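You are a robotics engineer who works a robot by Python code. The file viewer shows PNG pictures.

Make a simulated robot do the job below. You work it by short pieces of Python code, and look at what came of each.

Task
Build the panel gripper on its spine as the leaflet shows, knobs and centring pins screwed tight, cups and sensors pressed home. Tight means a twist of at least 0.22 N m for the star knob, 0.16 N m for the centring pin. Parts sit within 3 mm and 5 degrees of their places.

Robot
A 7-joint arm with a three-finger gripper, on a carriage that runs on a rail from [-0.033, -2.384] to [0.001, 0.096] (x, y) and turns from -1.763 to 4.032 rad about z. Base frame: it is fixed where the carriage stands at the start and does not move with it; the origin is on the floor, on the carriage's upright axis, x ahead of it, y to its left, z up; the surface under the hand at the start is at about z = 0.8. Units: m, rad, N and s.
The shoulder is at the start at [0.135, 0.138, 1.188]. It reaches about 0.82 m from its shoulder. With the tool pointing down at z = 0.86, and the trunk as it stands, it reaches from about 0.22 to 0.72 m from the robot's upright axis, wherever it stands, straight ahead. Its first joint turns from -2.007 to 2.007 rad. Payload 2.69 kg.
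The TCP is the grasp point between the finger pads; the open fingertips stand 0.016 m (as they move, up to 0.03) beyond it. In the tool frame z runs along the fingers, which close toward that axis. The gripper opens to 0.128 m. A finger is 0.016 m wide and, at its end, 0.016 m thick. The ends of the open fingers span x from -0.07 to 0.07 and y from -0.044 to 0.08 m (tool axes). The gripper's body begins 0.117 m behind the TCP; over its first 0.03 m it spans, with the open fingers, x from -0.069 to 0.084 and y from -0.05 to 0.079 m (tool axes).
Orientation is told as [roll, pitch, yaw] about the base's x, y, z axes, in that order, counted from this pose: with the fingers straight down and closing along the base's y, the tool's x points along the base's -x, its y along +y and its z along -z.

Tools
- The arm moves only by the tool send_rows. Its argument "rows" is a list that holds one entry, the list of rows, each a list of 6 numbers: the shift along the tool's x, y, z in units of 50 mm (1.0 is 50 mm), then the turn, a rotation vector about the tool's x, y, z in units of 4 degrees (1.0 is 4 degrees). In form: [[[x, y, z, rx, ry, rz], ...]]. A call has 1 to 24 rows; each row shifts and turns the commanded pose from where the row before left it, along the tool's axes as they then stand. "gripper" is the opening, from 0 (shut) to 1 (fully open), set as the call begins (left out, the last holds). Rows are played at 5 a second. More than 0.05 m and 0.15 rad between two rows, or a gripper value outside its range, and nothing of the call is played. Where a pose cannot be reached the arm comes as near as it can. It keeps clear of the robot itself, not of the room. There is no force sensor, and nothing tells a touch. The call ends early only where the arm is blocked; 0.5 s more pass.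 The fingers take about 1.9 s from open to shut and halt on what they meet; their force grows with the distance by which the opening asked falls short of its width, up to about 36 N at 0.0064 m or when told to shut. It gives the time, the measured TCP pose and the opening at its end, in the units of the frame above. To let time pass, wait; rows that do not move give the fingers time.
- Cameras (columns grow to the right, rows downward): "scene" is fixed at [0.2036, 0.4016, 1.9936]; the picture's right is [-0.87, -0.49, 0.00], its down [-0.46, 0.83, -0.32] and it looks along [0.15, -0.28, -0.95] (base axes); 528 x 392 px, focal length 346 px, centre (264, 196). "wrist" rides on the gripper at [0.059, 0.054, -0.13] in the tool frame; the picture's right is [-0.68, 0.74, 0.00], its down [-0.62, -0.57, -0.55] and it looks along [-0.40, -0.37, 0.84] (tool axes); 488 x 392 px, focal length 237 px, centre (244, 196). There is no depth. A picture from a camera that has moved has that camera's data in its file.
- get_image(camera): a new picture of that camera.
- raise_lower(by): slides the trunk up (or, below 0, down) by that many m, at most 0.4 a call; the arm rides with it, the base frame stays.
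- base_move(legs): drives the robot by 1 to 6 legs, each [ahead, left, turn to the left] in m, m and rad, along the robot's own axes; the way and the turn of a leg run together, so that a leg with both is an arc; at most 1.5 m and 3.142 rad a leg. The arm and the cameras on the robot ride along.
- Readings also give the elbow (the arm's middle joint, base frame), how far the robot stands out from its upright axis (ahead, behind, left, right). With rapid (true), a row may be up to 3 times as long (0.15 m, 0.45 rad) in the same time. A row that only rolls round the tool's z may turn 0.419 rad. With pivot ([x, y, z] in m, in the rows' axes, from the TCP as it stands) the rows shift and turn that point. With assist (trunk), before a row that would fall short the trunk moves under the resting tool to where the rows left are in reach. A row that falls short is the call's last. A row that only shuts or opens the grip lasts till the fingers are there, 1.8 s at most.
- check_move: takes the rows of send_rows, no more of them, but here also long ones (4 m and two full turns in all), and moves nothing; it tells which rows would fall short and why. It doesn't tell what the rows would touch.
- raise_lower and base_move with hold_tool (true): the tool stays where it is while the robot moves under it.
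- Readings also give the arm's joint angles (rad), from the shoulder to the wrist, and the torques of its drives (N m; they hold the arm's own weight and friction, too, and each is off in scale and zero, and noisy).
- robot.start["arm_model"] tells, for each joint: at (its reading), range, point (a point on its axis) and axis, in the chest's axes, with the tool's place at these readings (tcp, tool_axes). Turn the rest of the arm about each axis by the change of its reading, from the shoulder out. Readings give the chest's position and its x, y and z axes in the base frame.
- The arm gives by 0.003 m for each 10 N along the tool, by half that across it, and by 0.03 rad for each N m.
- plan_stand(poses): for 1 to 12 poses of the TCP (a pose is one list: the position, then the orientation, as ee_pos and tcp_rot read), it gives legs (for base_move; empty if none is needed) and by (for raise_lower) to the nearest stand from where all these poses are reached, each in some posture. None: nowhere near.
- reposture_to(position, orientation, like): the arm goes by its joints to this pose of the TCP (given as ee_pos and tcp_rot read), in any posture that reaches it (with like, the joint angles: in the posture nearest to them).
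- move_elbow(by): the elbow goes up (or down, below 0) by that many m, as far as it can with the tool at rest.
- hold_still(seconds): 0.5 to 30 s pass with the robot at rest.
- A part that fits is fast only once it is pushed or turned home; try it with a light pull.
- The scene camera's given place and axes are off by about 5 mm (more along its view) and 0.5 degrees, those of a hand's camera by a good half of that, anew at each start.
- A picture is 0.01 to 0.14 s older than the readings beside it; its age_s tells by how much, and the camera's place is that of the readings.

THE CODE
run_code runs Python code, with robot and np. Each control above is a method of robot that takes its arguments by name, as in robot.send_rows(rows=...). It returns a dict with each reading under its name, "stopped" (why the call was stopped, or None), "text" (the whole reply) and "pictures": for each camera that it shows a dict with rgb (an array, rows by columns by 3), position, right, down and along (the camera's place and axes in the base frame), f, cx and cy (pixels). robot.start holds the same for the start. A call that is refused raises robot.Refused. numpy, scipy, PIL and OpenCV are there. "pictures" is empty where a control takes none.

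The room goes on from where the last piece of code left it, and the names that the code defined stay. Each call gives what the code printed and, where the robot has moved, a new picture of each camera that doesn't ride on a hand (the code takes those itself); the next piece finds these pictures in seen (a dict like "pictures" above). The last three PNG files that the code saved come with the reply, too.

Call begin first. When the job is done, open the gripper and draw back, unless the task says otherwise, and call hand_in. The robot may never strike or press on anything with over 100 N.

Request:
begin()

```text
The code runs in /workdir/runs/start0.
t: 0.0
ee_pos: [0.3237, 0.2791, 1.144]
tcp_rot: [0.001, 0.001, 0.001]
grip_width: 0.1281
joint angles: [-1.077, 0.438, -0.08, 2.117, -0.365, 1.304, 0.274]
joint torques: [0.16, 0.28, -5.91, -6.06, -0.03, -0.01, 0.01]
elbow: [0.146, 0.1455, 1.4952]
trunk travel left (down, up): [-0.825, 0.165]
robot x, y, heading: [0.0003, 0.0008, 0.004]
stands out: [0.404, 0.218, 0.367, 2.596]
chest position: [-0.0003, 0.0006, 1.2083]
chest axes: [[1.0, 0.0, 0.0], [0.0, 1.0, 0.0], [0.0, 0.0, 1.0]]
at 0 s; pictures: scene
```

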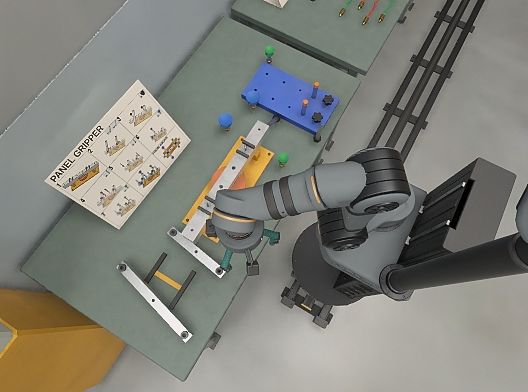

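```python
import numpy as np, cv2, json
from PIL import Image
s=robot.start
for k,v in s.items():
    if k!='pictures': print(k, v)
print({k:{kk:(vv if kk!='rgb' else vv.shape) for kk,vv in v.items()} for k,v in s['pictures'].items()})
r=robot.get_image(camera='wrist')
print(r['text'])
p=r['pictures']['wrist']
print({kk:(vv if kk!='rgb' else vv.shape) for kk,vv in p.items()})
Image.fromarray(p['rgb']).resize((976,784),Image.LANCZOS).save('w.png')
Image.fromarray(s['pictures']['scene']['rgb']).resize((528*3,392*3),Image.LANCZOS).save('s.png')
```

```text
stopped None
text t: 0.0
ee_pos: [0.3237, 0.2791, 1.144]
tcp_rot: [0.001, 0.001, 0.001]
grip_width: 0.1281
joint angles: [-1.077, 0.438, -0.08, 2.117, -0.365, 1.304, 0.274]
joint torques: [0.16, 0.28, -5.91, -6.06, -0.03, -0.01, 0.01]
elbow: [0.146, 0.1455, 1.4952]
trunk travel left (down, up): [-0.825, 0.165]
robot x, y, heading: [0.0003, 0.0008, 0.004]
stands out: [0.404, 0.218, 0.367, 2.596]
chest position: [-0.0003, 0.0006, 1.2083]
chest axes: [[1.0, 0.0, 0.0], [0.0, 1.0, 0.0], [0.0, 0.0, 1.0]]
t 0.0
ee_pos [0.3237, 0.2791, 1.144]
tcp_rot [0.001, 0.001, 0.001]
grip_width 0.1281
joint angles [-1.077, 0.438, -0.08, 2.117, -0.365, 1.304, 0.274]
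joint torques [0.16, 0.28, -5.91, -6.06, -0.03, -0.01, 0.01]
elbow [0.146, 0.1455, 1.4952]
trunk travel left (down, up) [-0.825, 0.165]
robot x, y, heading [0.0003, 0.0008, 0.004]
stands out [0.404, 0.218, 0.367, 2.596]
chest position [-0.0003, 0.0006, 1.2083]
chest axes [[1.0, 0.0, 0.0], [0.0, 1.0, 0.0], [0.0, 0.0, 1.0]]
arm_model {'at': [-1.076, 0.43773, -0.08081, 2.11621, -0.36442, 1.30359, 0.27367], 'range': [[-1.95477, 1.95477], [-2.35619, 2.35619], [-0.31416, 2.70526], [0.03491, 2.56563], [-2.86234, 2.86234], [-2.86234, 2.86234], [-3.00197, 3.00197]], 'point': [[0.06, 0.0, -0.1], [0.1346, 0.1382, -0.02], [0.1346, 0.1382, 0.0], [0.1441, 0.1452, 0.2891], [0.2102, 0.1943, 0.2871], [0.324, 0.2788, 0.216], [0.324, 0.2788, 0.146]], 'axis': [[0.0, 0.0, -1.0], [0.0, 0.0, -1.0], [-0.5959, 0.8031, 0.0], [-0.5959, 0.8031, 0.0], [0.7179, 0.5327, -0.4482], [-0.2341, 0.8337, -0.5001], [-0.0001, 0.0001, -1.0]], 'slides': [False, False, False, False, False, False, False], 'tcp': [0.324, 0.2788, -0.064], 'tool_axes': [[-1.0, 0.0, 0.0001], [0.0, 1.0, 0.0001], [-0.0001, 0.0001, -1.0]]}
{'scene': {'position': array([0.2036, 0.4016, 1.9936]), 'right': array([-0.873 , -0.4878,  0.    ]), 'down': array([-0.4626,  0.8278, -0.3175]), 'along': array([ 0.1549, -0.2772, -0.9483]), 'f': 345.9, 'cx': 264.0, 'cy': 196.0, 'age_s': 0.044, 'rgb': (392, 528, 3)}, 'wrist': {'position': array([0.2634, 0.3342, 1.2758]), 'right': array([6.755e-01, 7.373e-01, 2.000e-04]), 'down': array([ 0.6165, -0.5651,  0.5483]), 'along': array([ 0.4044, -0.3703, -0.8363]), 'f': 237.0, 'cx': 244.0, 'cy': 196.0, 'age_s': 0.036, 'rgb': (392, 488, 3)}}
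taken
{'position': array([0.2634, 0.3342, 1.2758]), 'right': array([6.755e-01, 7.373e-01, 2.000e-04]), 'down': array([ 0.6165, -0.5651,  0.5483]), 'along': array([ 0.4044, -0.3703, -0.8363]), 'f': 237.0, 'cx': 244.0, 'cy': 196.0, 'age_s': 0.036, 'rgb': (392, 488, 3)}
at 0 s; pictures: w.png, s.png
```

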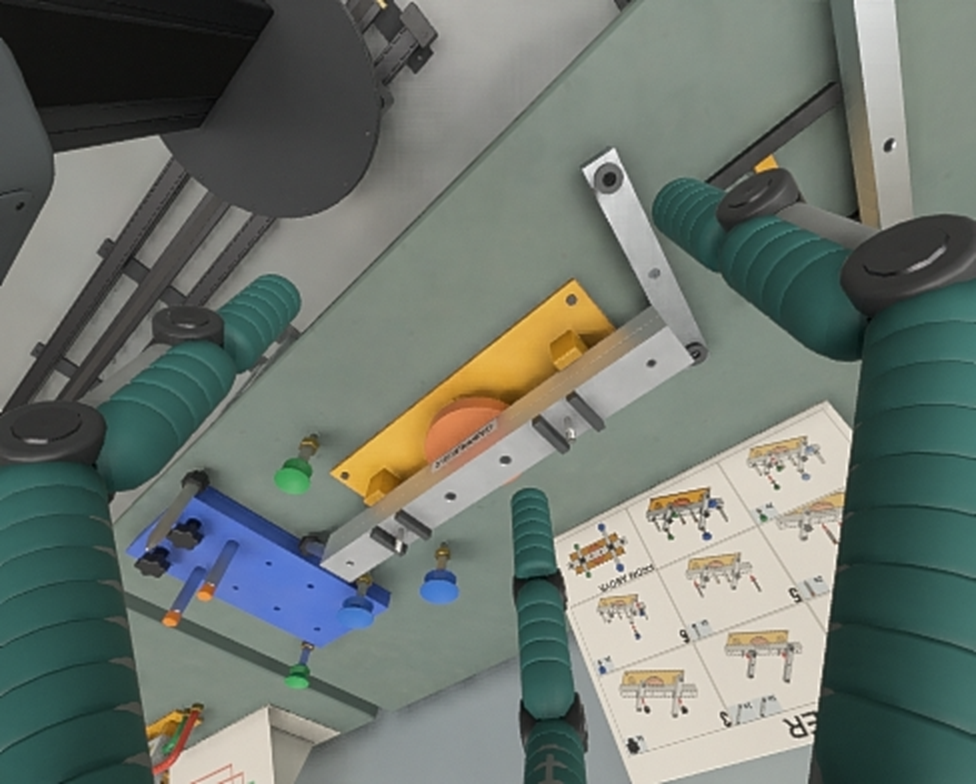

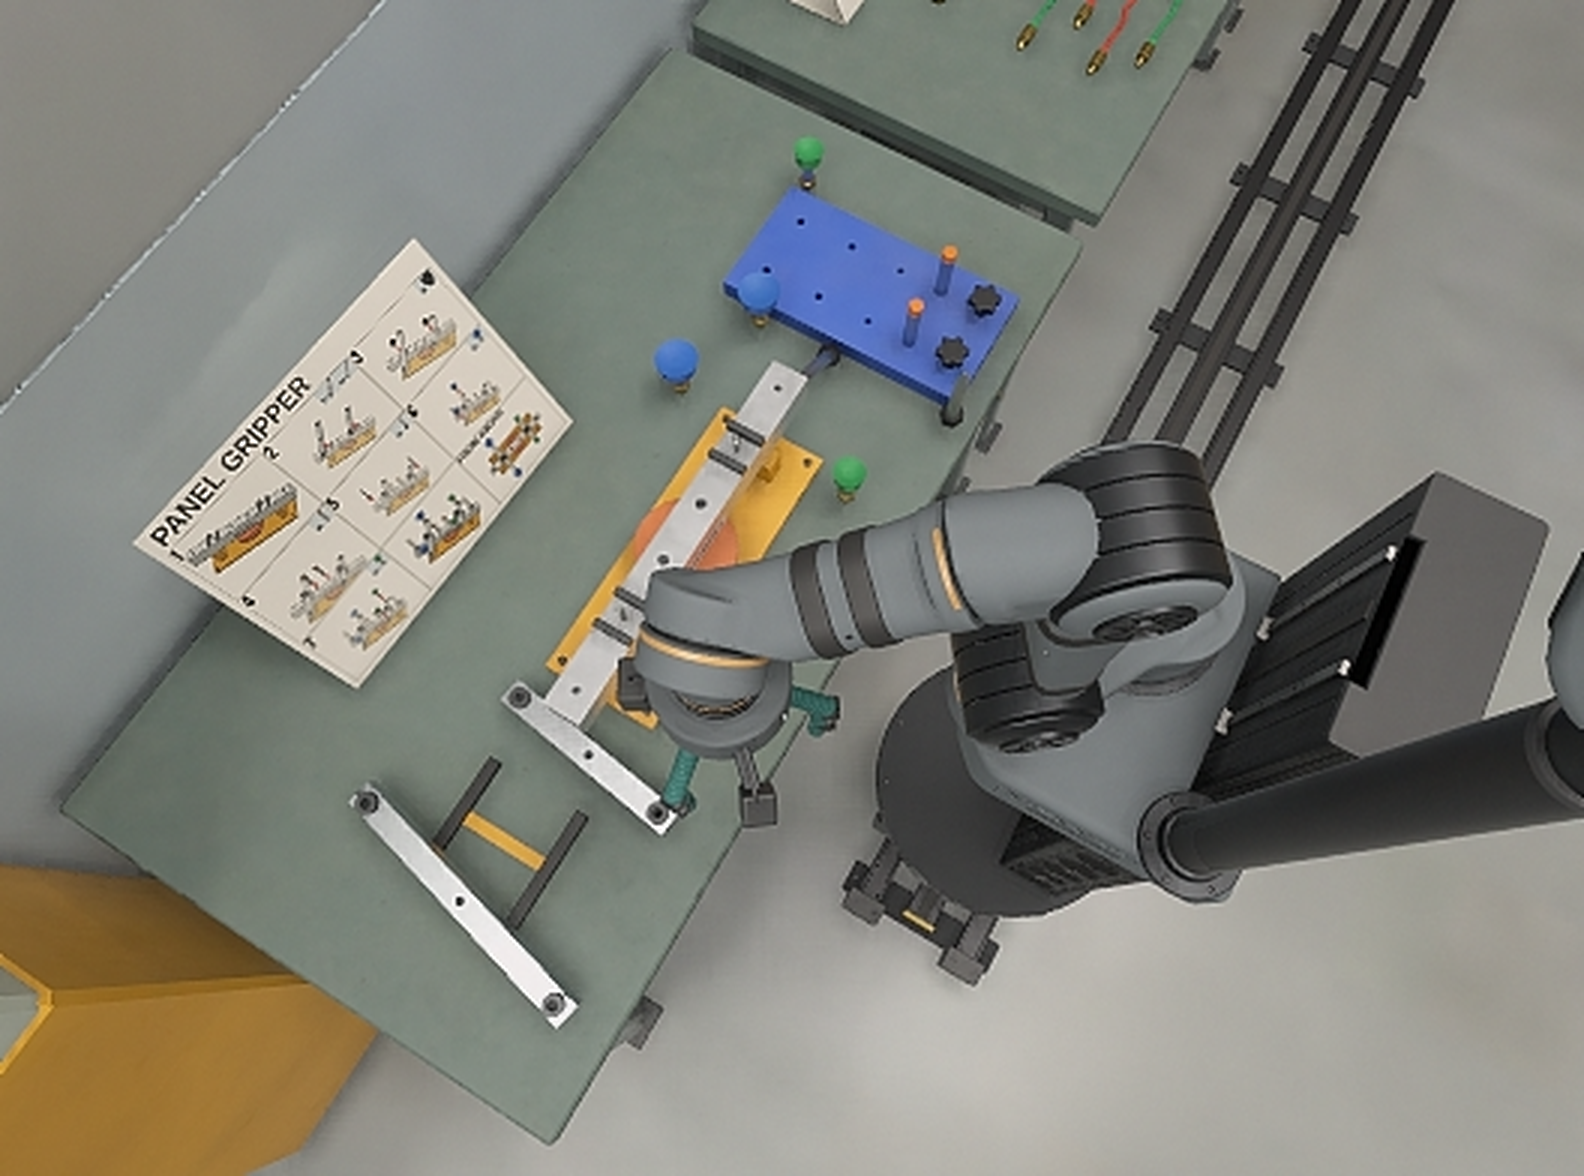

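```python
from scipy.spatial.transform import Rotation as Rot
import time
R0=np.diag([-1.,1,-1])
def rpy2R(rpy): return Rot.from_euler('xyz',rpy).as_matrix()@R0
def R2rpy(R): return Rot.from_matrix(R@R0.T).as_euler('xyz')
def ray(p,u,v):
    d=np.array(p['along'])+np.array(p['right'])*(u-p['cx'])/p['f']+np.array(p['down'])*(v-p['cy'])/p['f']
    return d/np.linalg.norm(d)
def bp(p,u,v,z):
    d=ray(p,u,v);o=np.array(p['position']);return o+d*(z-o[2])/d[2]
def proj(p,X):
    d=np.array(X)-np.array(p['position']);a=d@np.array(p['along'])
    return np.stack([p['cx']+p['f']*(d@np.array(p['right']))/a,p['cy']+p['f']*(d@np.array(p['down']))/a],-1)
def tri(obs):
    A=np.zeros((3,3));b=np.zeros(3)
    for p,u,v in obs:
        d=ray(p,u,v);M=np.eye(3)-np.outer(d,d);A+=M;b+=M@np.array(p['position'])
    X=np.linalg.solve(A,b)
    return X,[np.round(proj(p,X)-[u,v],1) for p,u,v in obs]
np.set_printoptions(precision=4,suppress=True,linewidth=150)
S0=s['pictures']['scene'];W0=p
for n,(u,v) in dict(lf1=(135,543),lf2=(415,240),lf3=(573,420),lf4=(357,687),t1=(62,808),t2=(552,1142),t3=(1082,243),t4=(672,50),b1=(367,802),b2=(553,1003),c1=(519,697),c2=(657,812),sp1=(790,372),sp2=(565,712)).items():
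    print(n,bp(S0,u/3,v/3,0.8),bp(S0,u/3,v/3,0.9))
print(tri([(S0,657/3,812/3),(W0,608/2,178/2)]))
print(tri([(S0,519/3,697/3),(W0,697/2,352/2)]))
print(tri([(S0,701/3,504/3),(W0,450/2,496/2)]))
print(tri([(S0,357/3,687/3),(W0,828/2,402/2)]))
print(tri([(S0,807/3,463/3),(W0,345/2,476/2)]))
print(tri([(S0,916/3,305/3),(W0,206/2,594/2)]))
```

```text
lf1 [1.133  0.3962 0.8   ] [1.0551 0.3966 0.9   ]
lf2 [ 1.0929 -0.1338  0.8   ] [ 1.0184 -0.0889  0.9   ]
lf3 [ 0.7546 -0.0086  0.8   ] [0.7084 0.0257 0.9   ]
lf4 [0.7851 0.4092 0.8   ] [0.7364 0.4086 0.9   ]
t1 [0.9921 0.6854 0.8   ] [0.9261 0.6616 0.9   ]
t2 [0.3209 0.698  0.8   ] [0.3111 0.6731 0.9   ]
t3 [ 0.2953 -0.5739  0.8   ] [ 0.2876 -0.4922  0.9   ]
t4 [ 0.9586 -0.5883  0.8   ] [ 0.8953 -0.5054  0.9   ]
b1 [0.6946 0.5114 0.8   ] [0.6535 0.5022 0.9   ]
b2 [0.3934 0.5861 0.8   ] [0.3775 0.5706 0.9   ]
c1 [0.6121 0.3263 0.8   ] [0.5779 0.3326 0.9   ]
c2 [0.4015 0.3605 0.8   ] [0.3849 0.3639 0.9   ]
sp1 [ 0.5457 -0.2053  0.8   ] [ 0.5171 -0.1545  0.9   ]
sp2 [0.5553 0.315  0.8   ] [0.5258 0.3222 0.9   ]
(array([0.4006, 0.3633, 0.7868]), [array([0.3, 1.3]), array([-0.4,  2.5])])
(array([0.6079, 0.3312, 0.8097]), [array([-0.5,  1.2]), array([-1.5,  1.5])])
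(array([0.5221, 0.0419, 0.8962]), [array([ 0.5, -0.1]), array([0.8, 0.1])])
(array([0.7817, 0.4137, 0.8037]), [array([-0.4,  1.3]), array([-1.5,  1.5])])
(array([ 0.4578, -0.0957,  0.8164]), [array([0.5, 0.1]), array([0.7, 0.3])])
(array([ 0.4255, -0.3051,  0.9087]), [array([0.1, 0. ]), array([0.2, 0.1])])
at 0 s; pictures: none, as the robot has not moved
```

```python
class St: pass
S=St(); S.r=s
def upd(r):
    if 'ee_pos' in r: S.r=r
    return r
def cur(): return np.array(S.r['ee_pos']),rpy2R(S.r['tcp_rot'])
S.cp,S.cR=cur()   # commanded pose as tracked
def mkrows(p0,Ra,p1,Rb,step=0.04,astep=0.13,n=None):
    rv=Rot.from_matrix(Ra.T@Rb).as_rotvec()
    if n is None: n=max(1,int(np.ceil(max(np.linalg.norm(p1-p0)/step,np.linalg.norm(rv)/astep)-1e-9)))
    rows=[];R=Ra.copy();dR=Rot.from_rotvec(rv/n).as_matrix()
    for i in range(n):
        d=R.T@((p1-p0)/n)
        rows.append([float(x) for x in list(d/0.05)+list(rv/n/np.radians(4))]);R=R@dR
    return rows
def show(r):
    print('t',r.get('t'),'pos',r.get('ee_pos'),'rot',r.get('tcp_rot'),'w',r.get('grip_width'),'q',r.get('joint angles'),'stop',r.get('stopped'))
def snap(cam='wrist'):
    return robot.get_image(camera=cam)['pictures'][cam]
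def save(p,name,sc=2,rot=False,box=None):
    im=Image.fromarray(p['rgb'] if isinstance(p,dict) else p)
    if box: im=im.crop(box)
    im=im.resize((int(im.width*sc),int(im.height*sc)),Image.BICUBIC)
    if rot: im=im.rotate(180)
    im.save(name)
Rw0=rpy2R(s['tcp_rot'])
CAMR=Rw0.T@np.stack([W0['right'],W0['down'],W0['along']],1); CAMT=Rw0.T@(W0['position']-np.array(s['ee_pos']))
print(CAMR,CAMT)
def campose(cpos,along,down):
    a=np.array(along,float);a/=np.linalg.norm(a);d=np.array(down,float);d-=a*(d@a);d/=np.linalg.norm(d)
    Rc=np.stack([np.cross(d,a),d,a],1);R=Rc@CAMR.T
    U,_,V=np.linalg.svd(R);R=U@V
    return np.array(cpos)-R@CAMT,R
nl=np.array([0.837,-0.06,-0.547]);cl=np.array([0.847,0.195,0.923])
P,R=campose(cl-0.3*nl,nl,[0,0,1])
print(P,R2rpy(R))
rows=mkrows(*cur(),P,R);print(len(rows))
print(robot.check_move(rows=[rows])['text'])
```

```text
[[-0.6762 -0.6154 -0.4049]
 [ 0.7366 -0.5652 -0.3715]
 [-0.0001 -0.5495  0.8355]] [ 0.0604  0.0553 -0.1317]
[0.7233 0.204  0.9991] [-0.287  -0.2989  0.7146]
11
every row is in reach
at 0 s; pictures: scene
```

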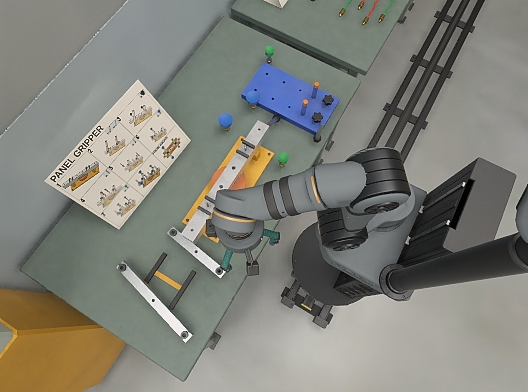

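```python
r=upd(robot.send_rows(rows=[rows]));show(r);print(r['text'])
L0=snap();save(L0,'w.png',3,rot=True)
print({k:v for k,v in L0.items() if k!='rgb'})
```

```text
t 2.7 pos [0.7251, 0.2032, 0.998] rot [-0.284, -0.291, 0.713] w 0.1281 q [-0.552, 0.251, 0.838, 1.412, -0.454, 0.62, -0.3] stop None
t: 2.7
ee_pos: [0.7251, 0.2032, 0.998]
tcp_rot: [-0.284, -0.291, 0.713]
grip_width: 0.1281
joint angles: [-0.552, 0.251, 0.838, 1.412, -0.454, 0.62, -0.3]
joint torques: [0.16, 0.81, -16.36, -6.28, -0.32, -0.66, 0.01]
elbow: [0.4177, 0.1532, 1.3775]
joints allow a turn about the tool's z of: [3.665, -2.793]
trunk travel left (down, up): [-0.825, 0.165]
robot x, y, heading: [0.0003, 0.0008, 0.004]
stands out: [0.804, 0.218, 0.307, 2.596]
chest position: [-0.0002, 0.0005, 1.2083]
chest axes: [[1.0, 0.0, -0.0001], [0.0, 1.0, 0.0001], [0.0001, -0.0001, 1.0]]
{'position': array([0.5995, 0.2128, 1.0857]), 'right': array([ 0.0743,  0.9972, -0.0051]), 'down': array([ 0.5504, -0.0367,  0.8341]), 'along': array([ 0.8316, -0.0647, -0.5516]), 'f': 237.0, 'cx': 244.0, 'cy': 196.0, 'age_s': 0.032}
at 3 s; pictures: scene, w.png
```

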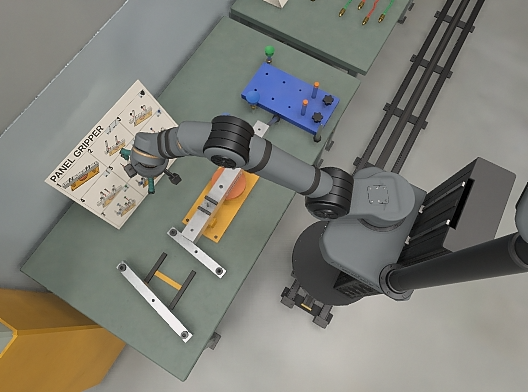

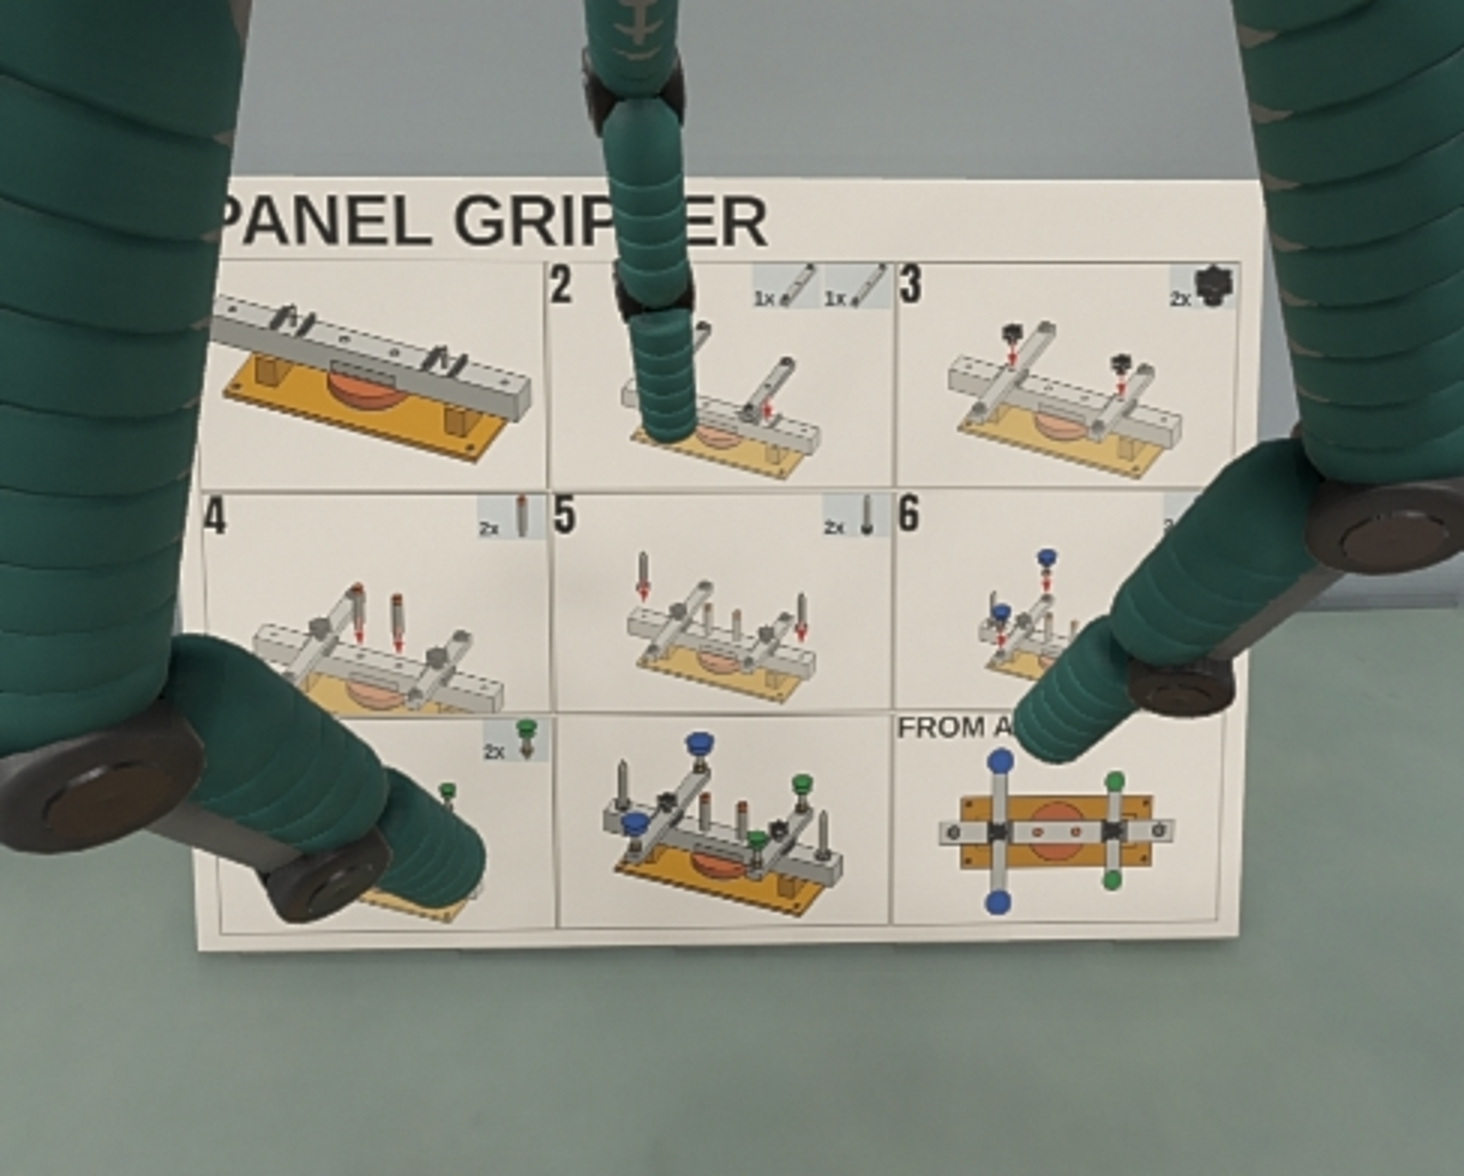

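```python
def send(rows,g=None,**kw):
    r=None
    for i in range(0,len(rows),24):
        a=dict(rows=[rows[i:i+24]],**kw)
        if g is not None: a['gripper']=float(g)
        r=upd(robot.send_rows(**a))
        if r.get('stopped'): print('STOPPED',r['stopped']);print(r['text']);break
    return r
def goto(P,R=None,g=None,step=0.04,astep=0.13,n=None,quiet=False,**kw):
    p0,Ra=cur()
    if R is None: R=Ra
    r=send(mkrows(p0,Ra,np.array(P,float),R,step,astep,n),g,**kw)
    p1,R1=cur()
    if not quiet: show(r);print('   err',np.round((p1-P)*1000,1),np.round(np.degrees(Rot.from_matrix(R1@R.T).as_rotvec()),2))
    return r
# leaflet corners by triangulation
def L(u,v): return (487.5-(u/3-0.5+0.5)+0.5, 391.5-(v/3)+0.5)
br=tri([(S0,573/3,420/3),(L0,*L(1239,937))]);bl=tri([(S0,357/3,687/3),(L0,*L(197,951))]);tr=tri([(S0,415/3,240/3),(L0,*L(1263,180))])
print(br,bl,tr)
BL,BR,TR=bl[0],br[0],tr[0]
ex=(BR-BL);ey=(TR-BR);nl=np.cross(ey,ex);nl/=np.linalg.norm(nl);print(nl,np.linalg.norm(ex),np.linalg.norm(ey))
```

```text
(array([ 0.7475, -0.0049,  0.811 ]), [array([0.5, 0.2]), array([0.9, 1.6])]) (array([0.774 , 0.4099, 0.8121]), [array([1.1, 0.9]), array([-1.9,  4.4])]) (array([ 0.8948, -0.0132,  1.0668]), [array([-0.4,  0.1]), array([-1.1, -0.2])])
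[ 0.8644 -0.0542 -0.4998] 0.41564201900128506 0.2953418799454373
at 3 s; pictures: none, as the robot has not moved
```

```python
up=ey/np.linalg.norm(ey)
LP=[]
first=True
for (a,b) in [(0.72,0.38),(0.28,0.38),(0.28,0.85),(0.72,0.85)]:
    c=BL+ex*a+ey*b
    if first:
        r=send([[0,0,0,0,0,0]],g=0.0);show(r);first=False
    P,R=campose(c-0.22*nl,nl,up)
    ck=robot.check_move(rows=[mkrows(*cur(),P,R)])['text']
    print(ck)
    if not ck.startswith('every'): continue
    goto(P,R,step=0.025)
    LP.append(snap())
for i,q in enumerate(LP[:3]): save(q,f'l{i}.png',3.2,rot=True,box=(0,0,488,260))
```

```text
t 4.5 pos [0.7248, 0.2041, 0.9987] rot [-0.289, -0.3, 0.713] w 0.0023 q [-0.553, 0.257, 0.833, 1.424, -0.454, 0.6, -0.293] stop None
every row is in reach
t 6.0 pos [0.75, 0.1106, 0.9369] rot [-0.331, -0.333, 0.739] w 0.0023 q [-0.454, 0.335, 0.946, 1.515, -0.433, 0.276, -0.298] stop None
   err [-2.8 -1.2 -0.7] [-0.14  0.04  0.01]
every row is in reach
t 8.1 pos [0.7659, 0.2945, 0.9396] rot [-0.329, -0.333, 0.737] w 0.0023 q [-0.588, 0.138, 1.197, 0.909, -0.571, 0.766, -0.18] stop None
   err [1.4 0.2 1.6] [-0.06  0.11 -0.07]
would fall short: row 2, 3, 4 (row 2: the arm is stretched; short by 0.005 m and 0.0 rad; no clear posture reaches the last pose from here; it does with the tool turned by [0.14, -0.209, 0.087] rad about the base axes; with assist the robot looks for a place from which the rows are in reach)
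every row is in reach
t 10.5 pos [0.8216, 0.1083, 1.0583] rot [-0.324, -0.338, 0.738] w 0.0023 q [-0.264, 0.112, 0.976, 0.88, -0.38, 0.976, -0.73] stop None
   err [-0.4  0.4  0.5] [0.33 0.08 0.08]
at 10 s; pictures: scene, l0.png, l1.png, l2.png
```

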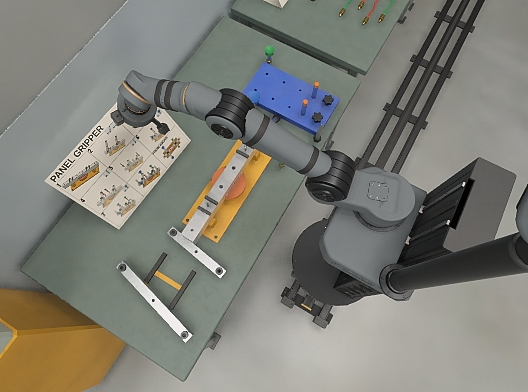

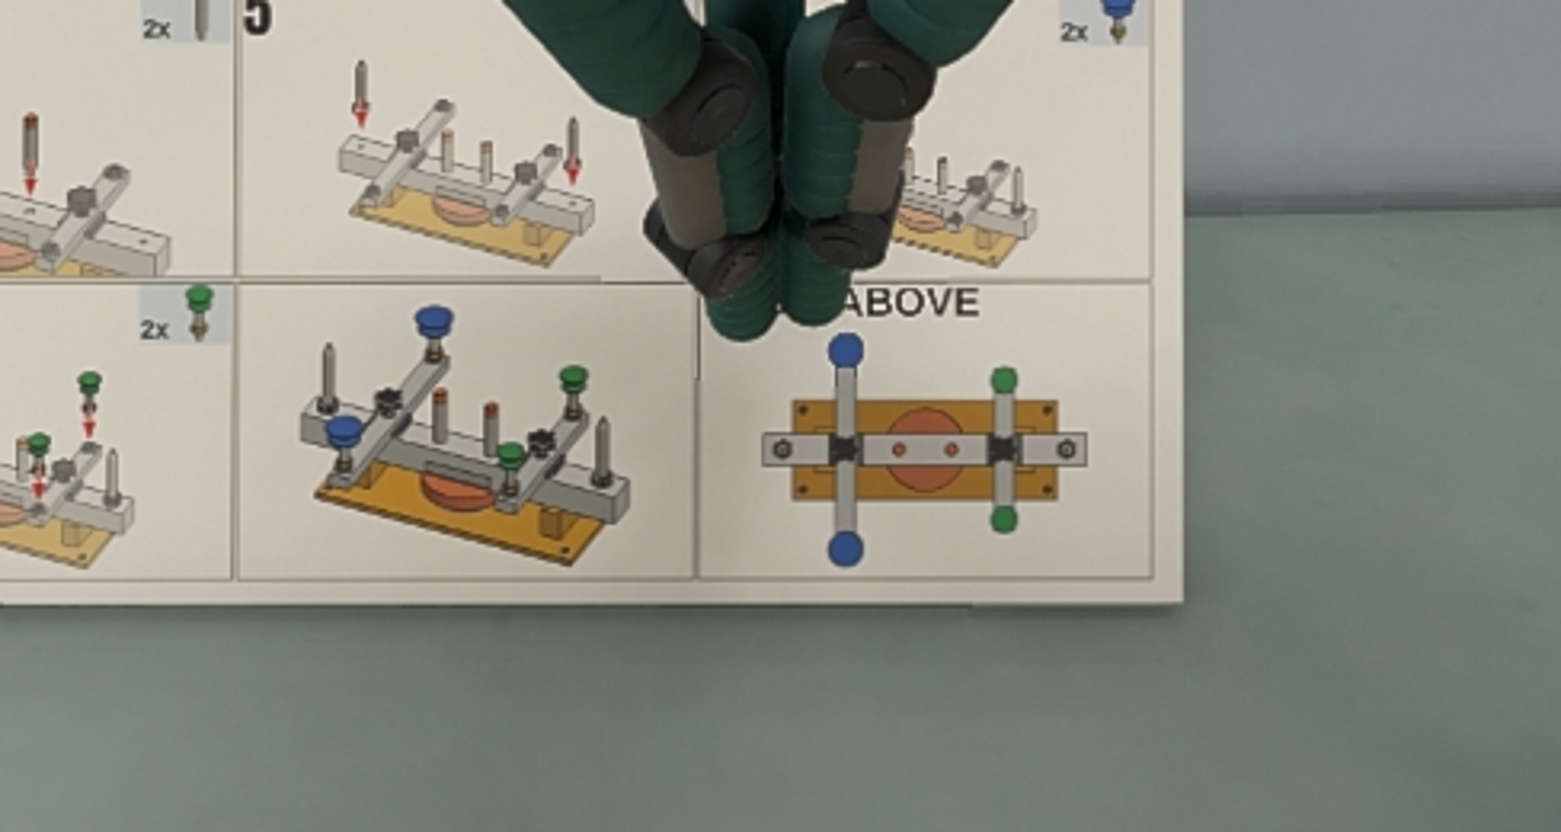

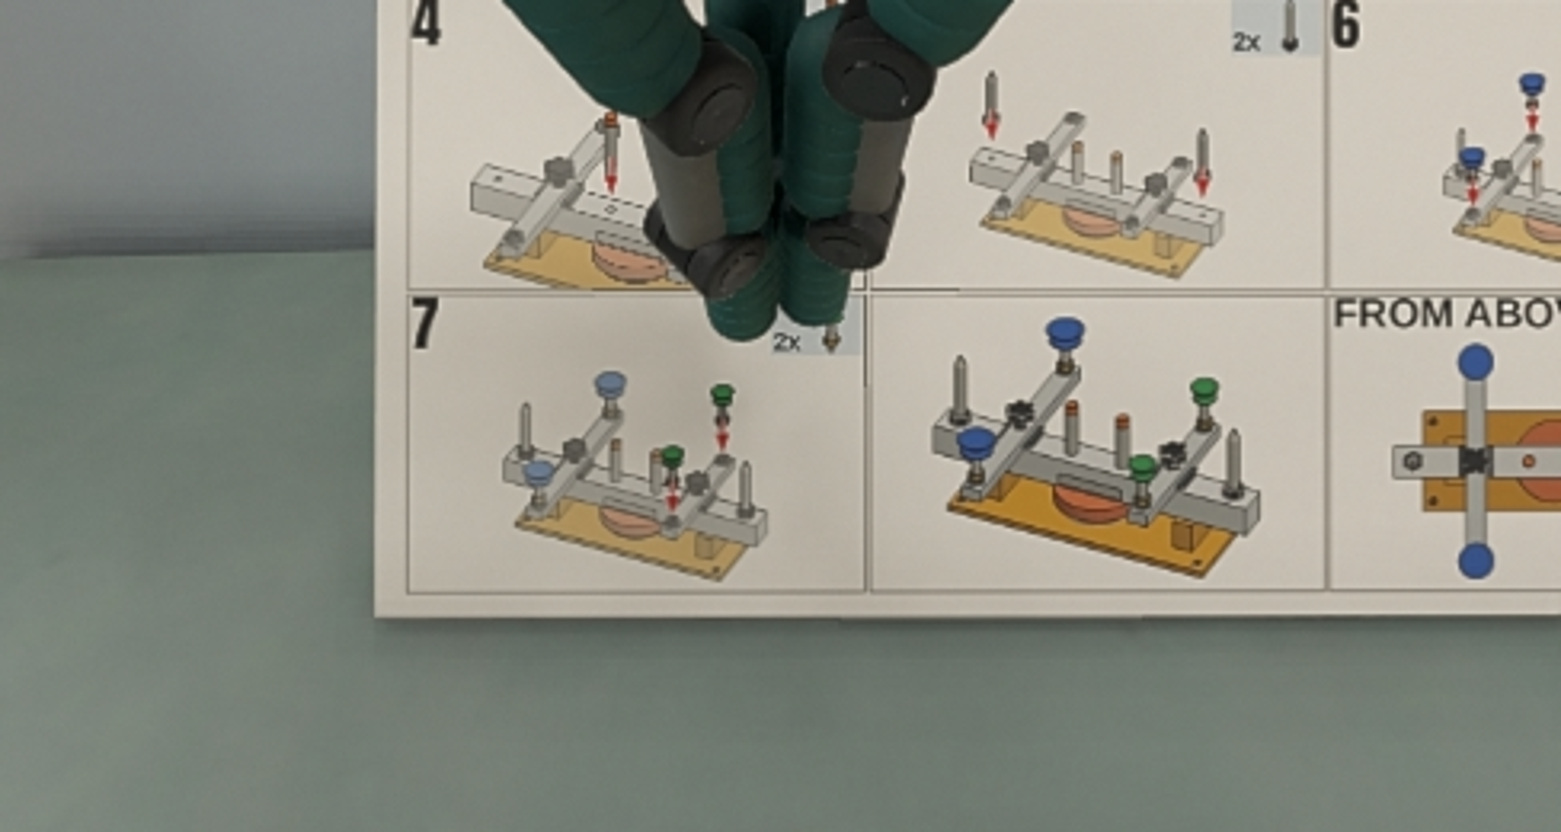

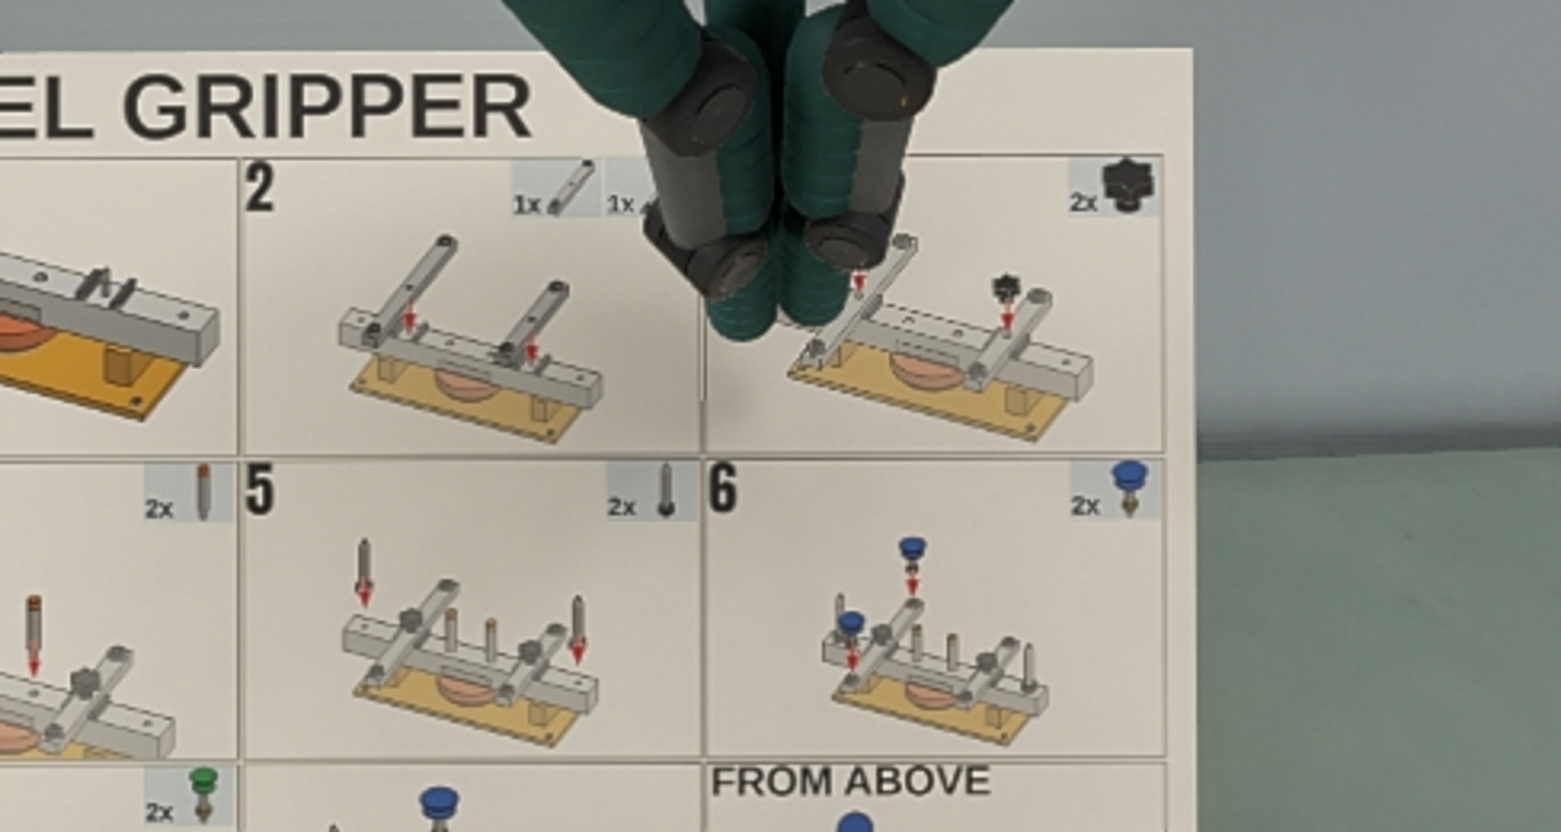

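```python
def Rz(a): return Rot.from_euler('z',a).as_matrix()
def Rd(yaw): return rpy2R([0,0,yaw])
PICS=[]
def shot(name=None,sc=3,rot=True,box=None):
    q=snap();q['tcp']=cur();q['w']=S.r['grip_width'];q['id']=len(PICS);PICS.append(q)
    if name: save(q,name,sc,rot,box)
    print('pic',q['id'])
    return q
goto([0.62,0.1,1.12],Rd(0.74))
goto([0.50,0.1,1.05],Rd(0.74),g=1.0)
send([[0]*6],g=1.0)
shot('a.png')
goto([0.48,0.42,1.0],Rd(0.74))
shot('b.png')
goto([0.48,0.1,1.08],Rd(0.74))
goto([0.45,-0.28,1.03],Rd(0.74))
shot('c.png')
```

```text
t 12.2 pos [0.6193, 0.1005, 1.1169] rot [-0.001, -0.004, 0.738] w 0.0023 q [-0.284, 0.15, 0.541, 1.346, -0.428, 1.485, -1.033] stop None
   err [-0.7  0.5 -3.1] [ 0.11 -0.21 -0.11]
t 13.7 pos [0.4981, 0.0994, 1.0515] rot [-0.007, 0.003, 0.738] w 0.1167 q [-0.394, 0.26, 0.269, 2.108, -0.243, 0.892, -0.833] stop None
   err [-1.9 -0.6  1.5] [-0.41 -0.14 -0.11]
pic 0
t 16.4 pos [0.4806, 0.4198, 1.0006] rot [0.002, 0.001, 0.743] w 0.1282 q [-0.803, 0.024, 0.785, 1.4, -0.305, 1.121, -0.271] stop None
   err [ 0.6 -0.2  0.6] [0.05 0.12 0.17]
pic 1
t 18.8 pos [0.4789, 0.0984, 1.0802] rot [0.003, -0.001, 0.745] w 0.1282 q [-0.414, 0.291, 0.155, 2.129, -0.264, 1.0, -0.894] stop None
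   err [-1.1 -1.6  0.2] [0.17 0.07 0.29]
t 21.4 pos [0.4505, -0.2779, 1.0309] rot [0.0, 0.0, 0.738] w 0.1282 q [0.368, 0.375, 0.405, 1.99, -0.227, 0.871, -1.71] stop None
   err [0.5 2.1 0.9] [ 0.    0.   -0.11]
pic 2
at 21 s; pictures: scene, a.png, b.png, c.png
```

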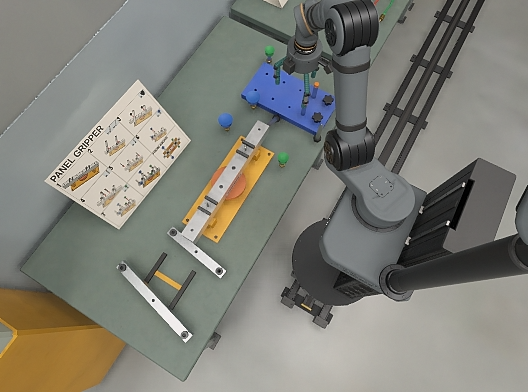

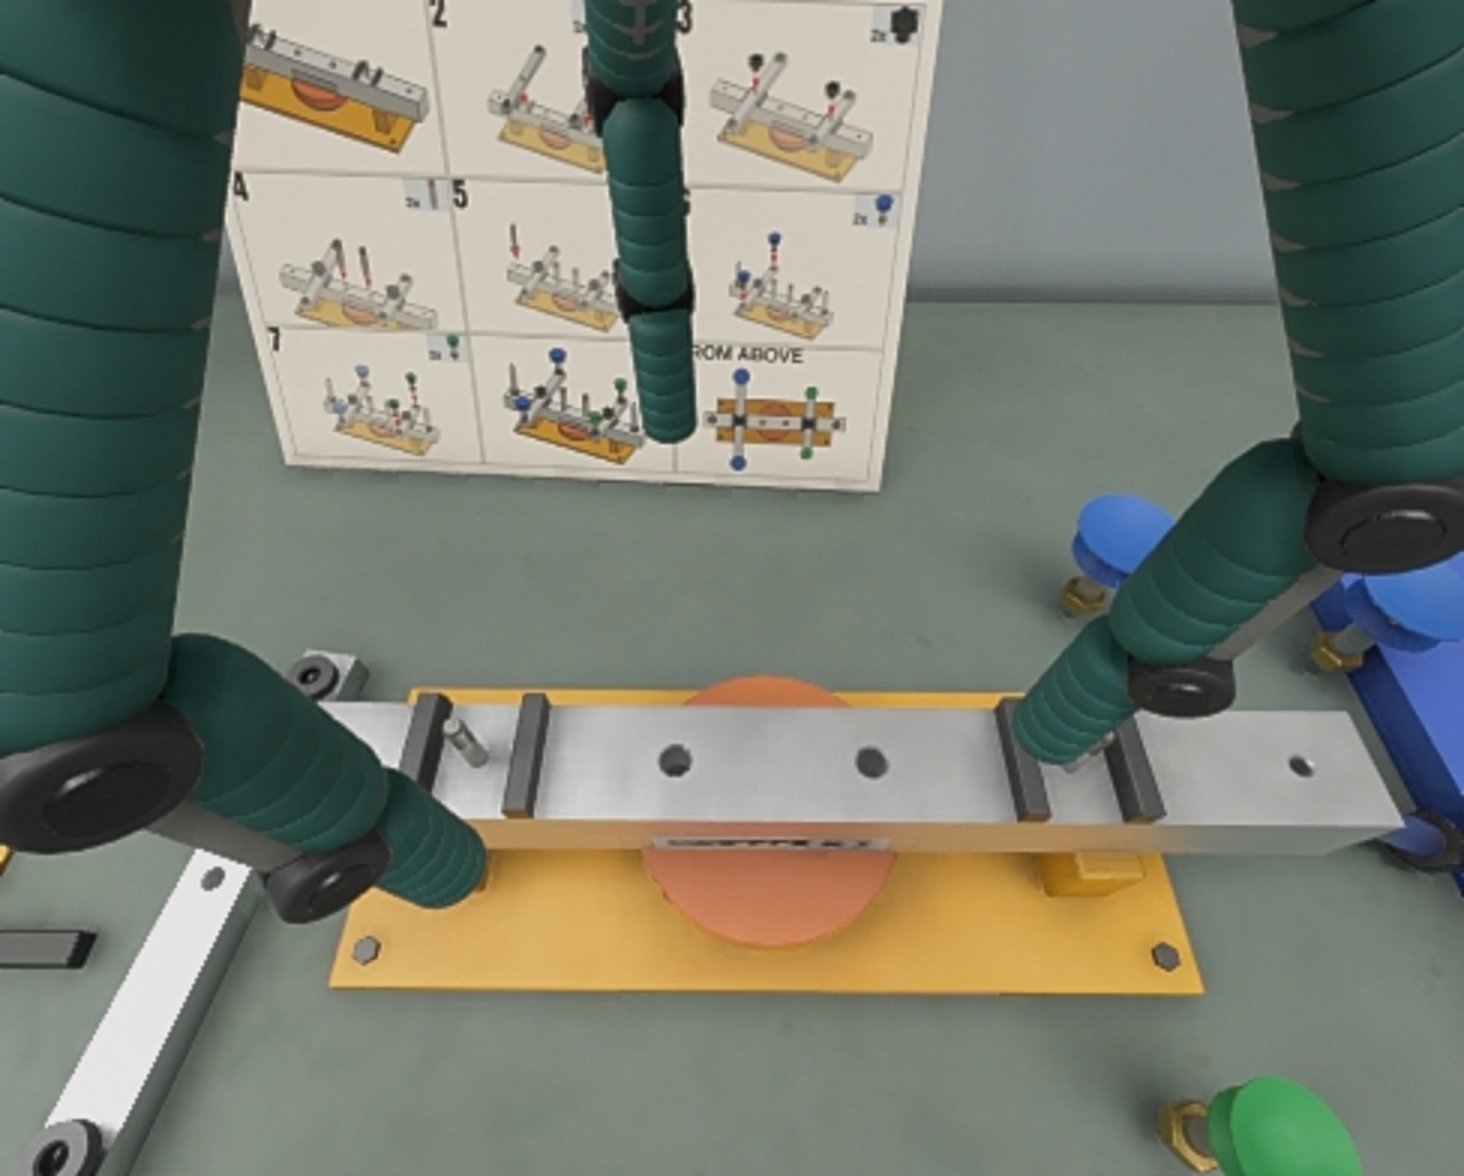

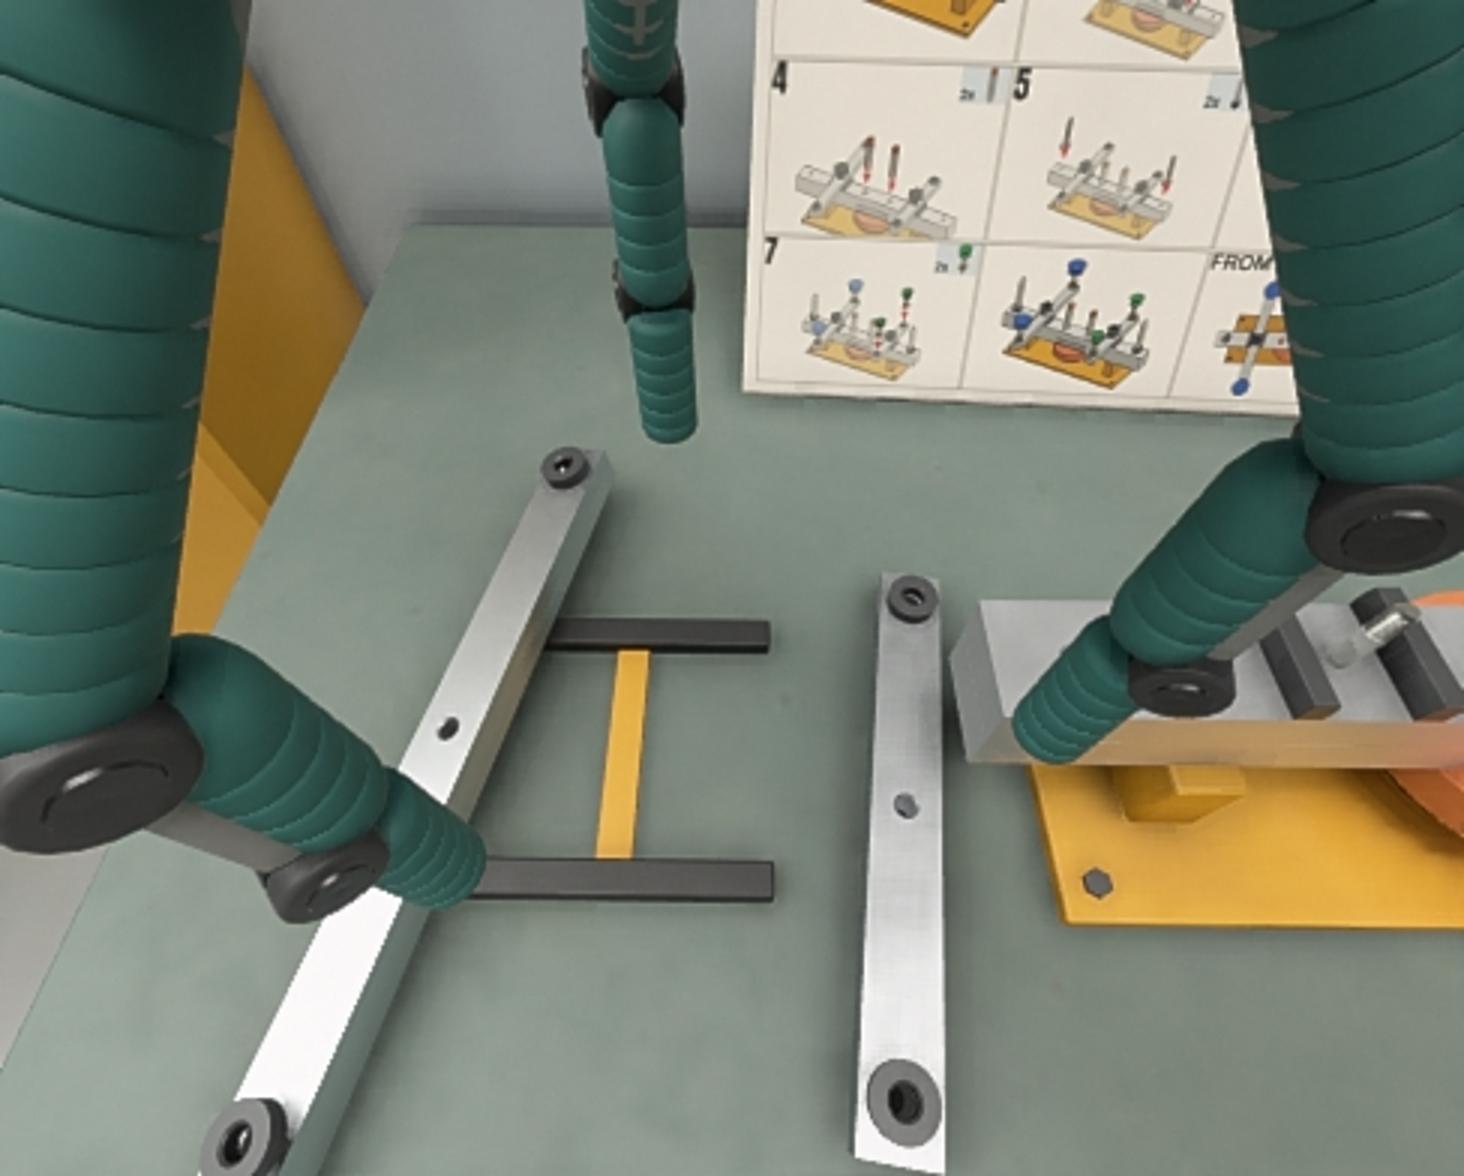

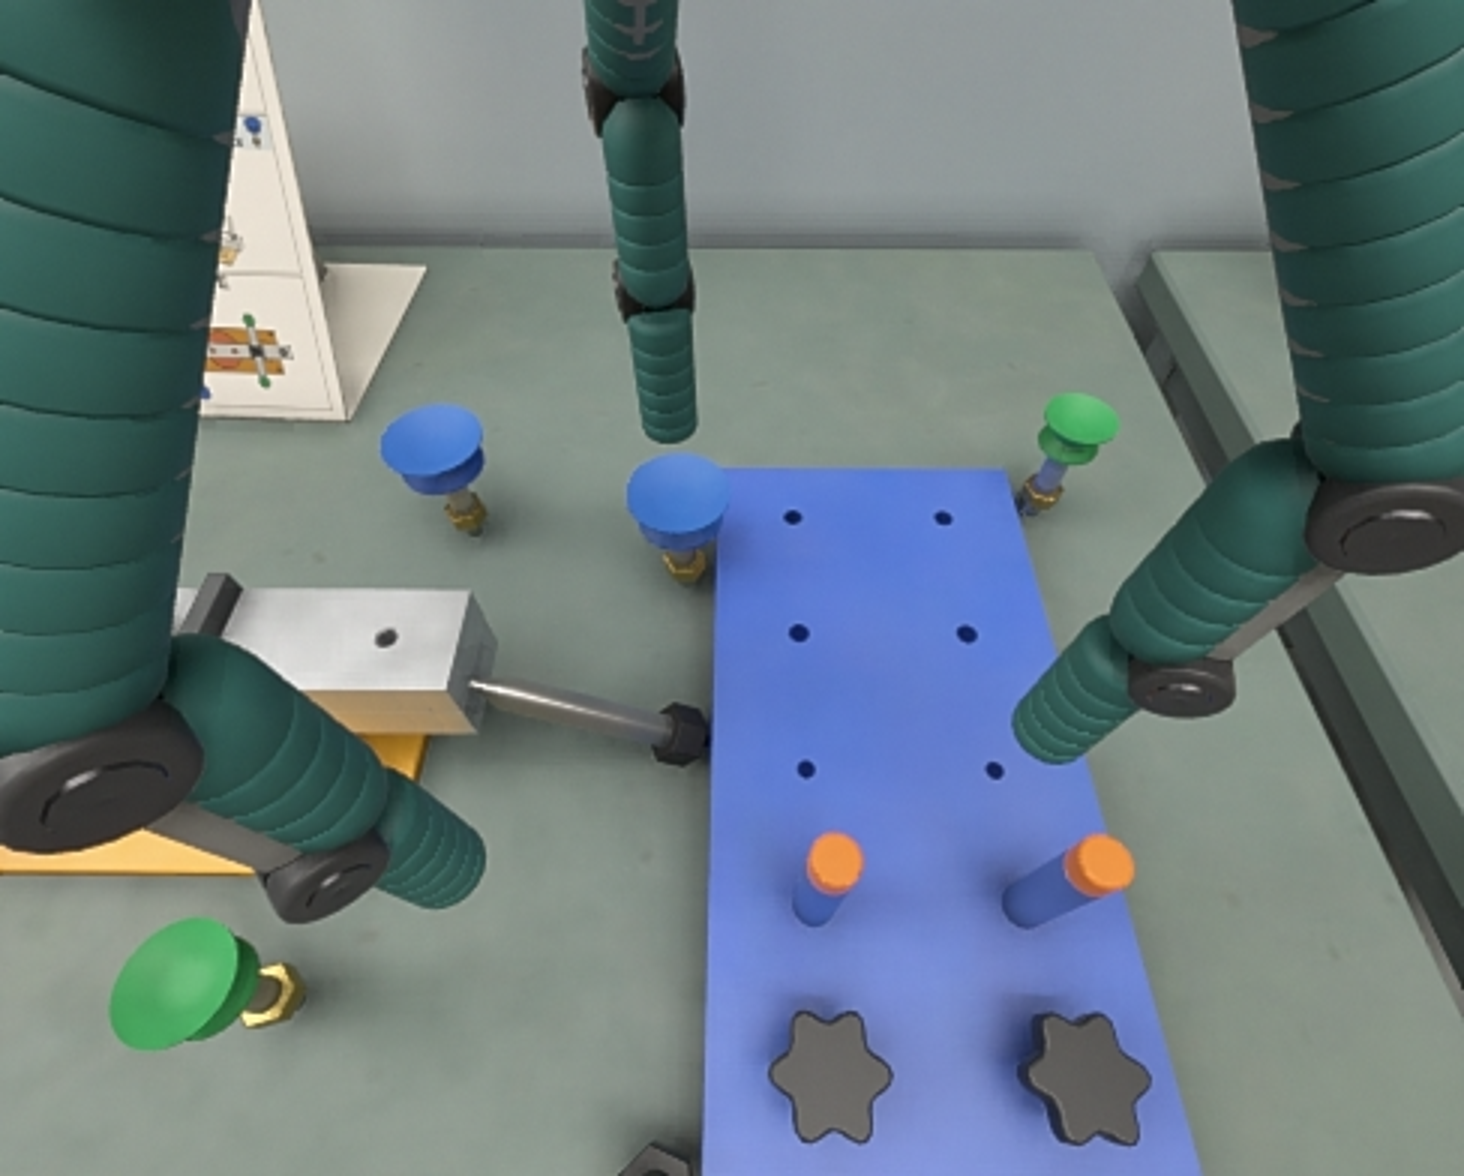

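```python
def settle(t=0.5):
    return upd(robot.hold_still(seconds=t))
settle();show(S.r)
goto([0.45,-0.25,1.0],Rd(-0.3));settle();show(S.r)
shot('a.png')
goto([0.42,-0.25,1.0],Rd(1.8));settle();show(S.r)
shot('b.png')
goto([0.36,-0.27,1.0],Rd(0.74));settle();show(S.r)
shot('c.png')
```

```text
t 21.9 pos [0.4487, -0.2795, 1.0308] rot [-0.002, 0.0, 0.738] w 0.1282 q [0.367, 0.377, 0.405, 1.99, -0.229, 0.867, -1.709] stop None
t 24.2 pos [0.451, -0.2496, 0.9989] rot [0.004, 0.001, -0.305] w 0.1282 q [0.166, 0.597, 0.466, 2.049, -0.183, 0.73, -0.649] stop None
   err [ 1.   0.4 -1.1] [ 0.24 -0.01 -0.29]
t 24.7 pos [0.4512, -0.2495, 0.9991] rot [0.004, 0.001, -0.303] w 0.1282 q [0.166, 0.597, 0.466, 2.047, -0.183, 0.73, -0.651] stop None
pic 3
t 28.4 pos [0.4199, -0.2507, 1.0029] rot [0.006, 0.0, 1.806] w 0.1282 q [0.454, 0.234, 0.363, 2.239, -0.175, 0.63, -2.644] stop None
   err [-0.1 -0.7  2.9] [-0.08  0.33  0.34]
t 28.9 pos [0.4203, -0.2502, 1.0028] rot [0.008, 0.001, 1.801] w 0.1282 q [0.454, 0.234, 0.363, 2.238, -0.175, 0.63, -2.641] stop None
pic 4
t 31.2 pos [0.3592, -0.2684, 0.9992] rot [-0.001, -0.002, 0.734] w 0.1282 q [0.41, 0.517, 0.312, 2.358, -0.134, 0.545, -1.806] stop None
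   err [-0.8  1.6 -0.8] [ 0.03 -0.12 -0.34]
t 31.7 pos [0.3593, -0.2685, 0.9992] rot [0.001, 0.0, 0.74] w 0.1282 q [0.41, 0.517, 0.314, 2.358, -0.136, 0.545, -1.806] stop None
pic 5
at 32 s; pictures: scene, a.png, b.png, c.png
```

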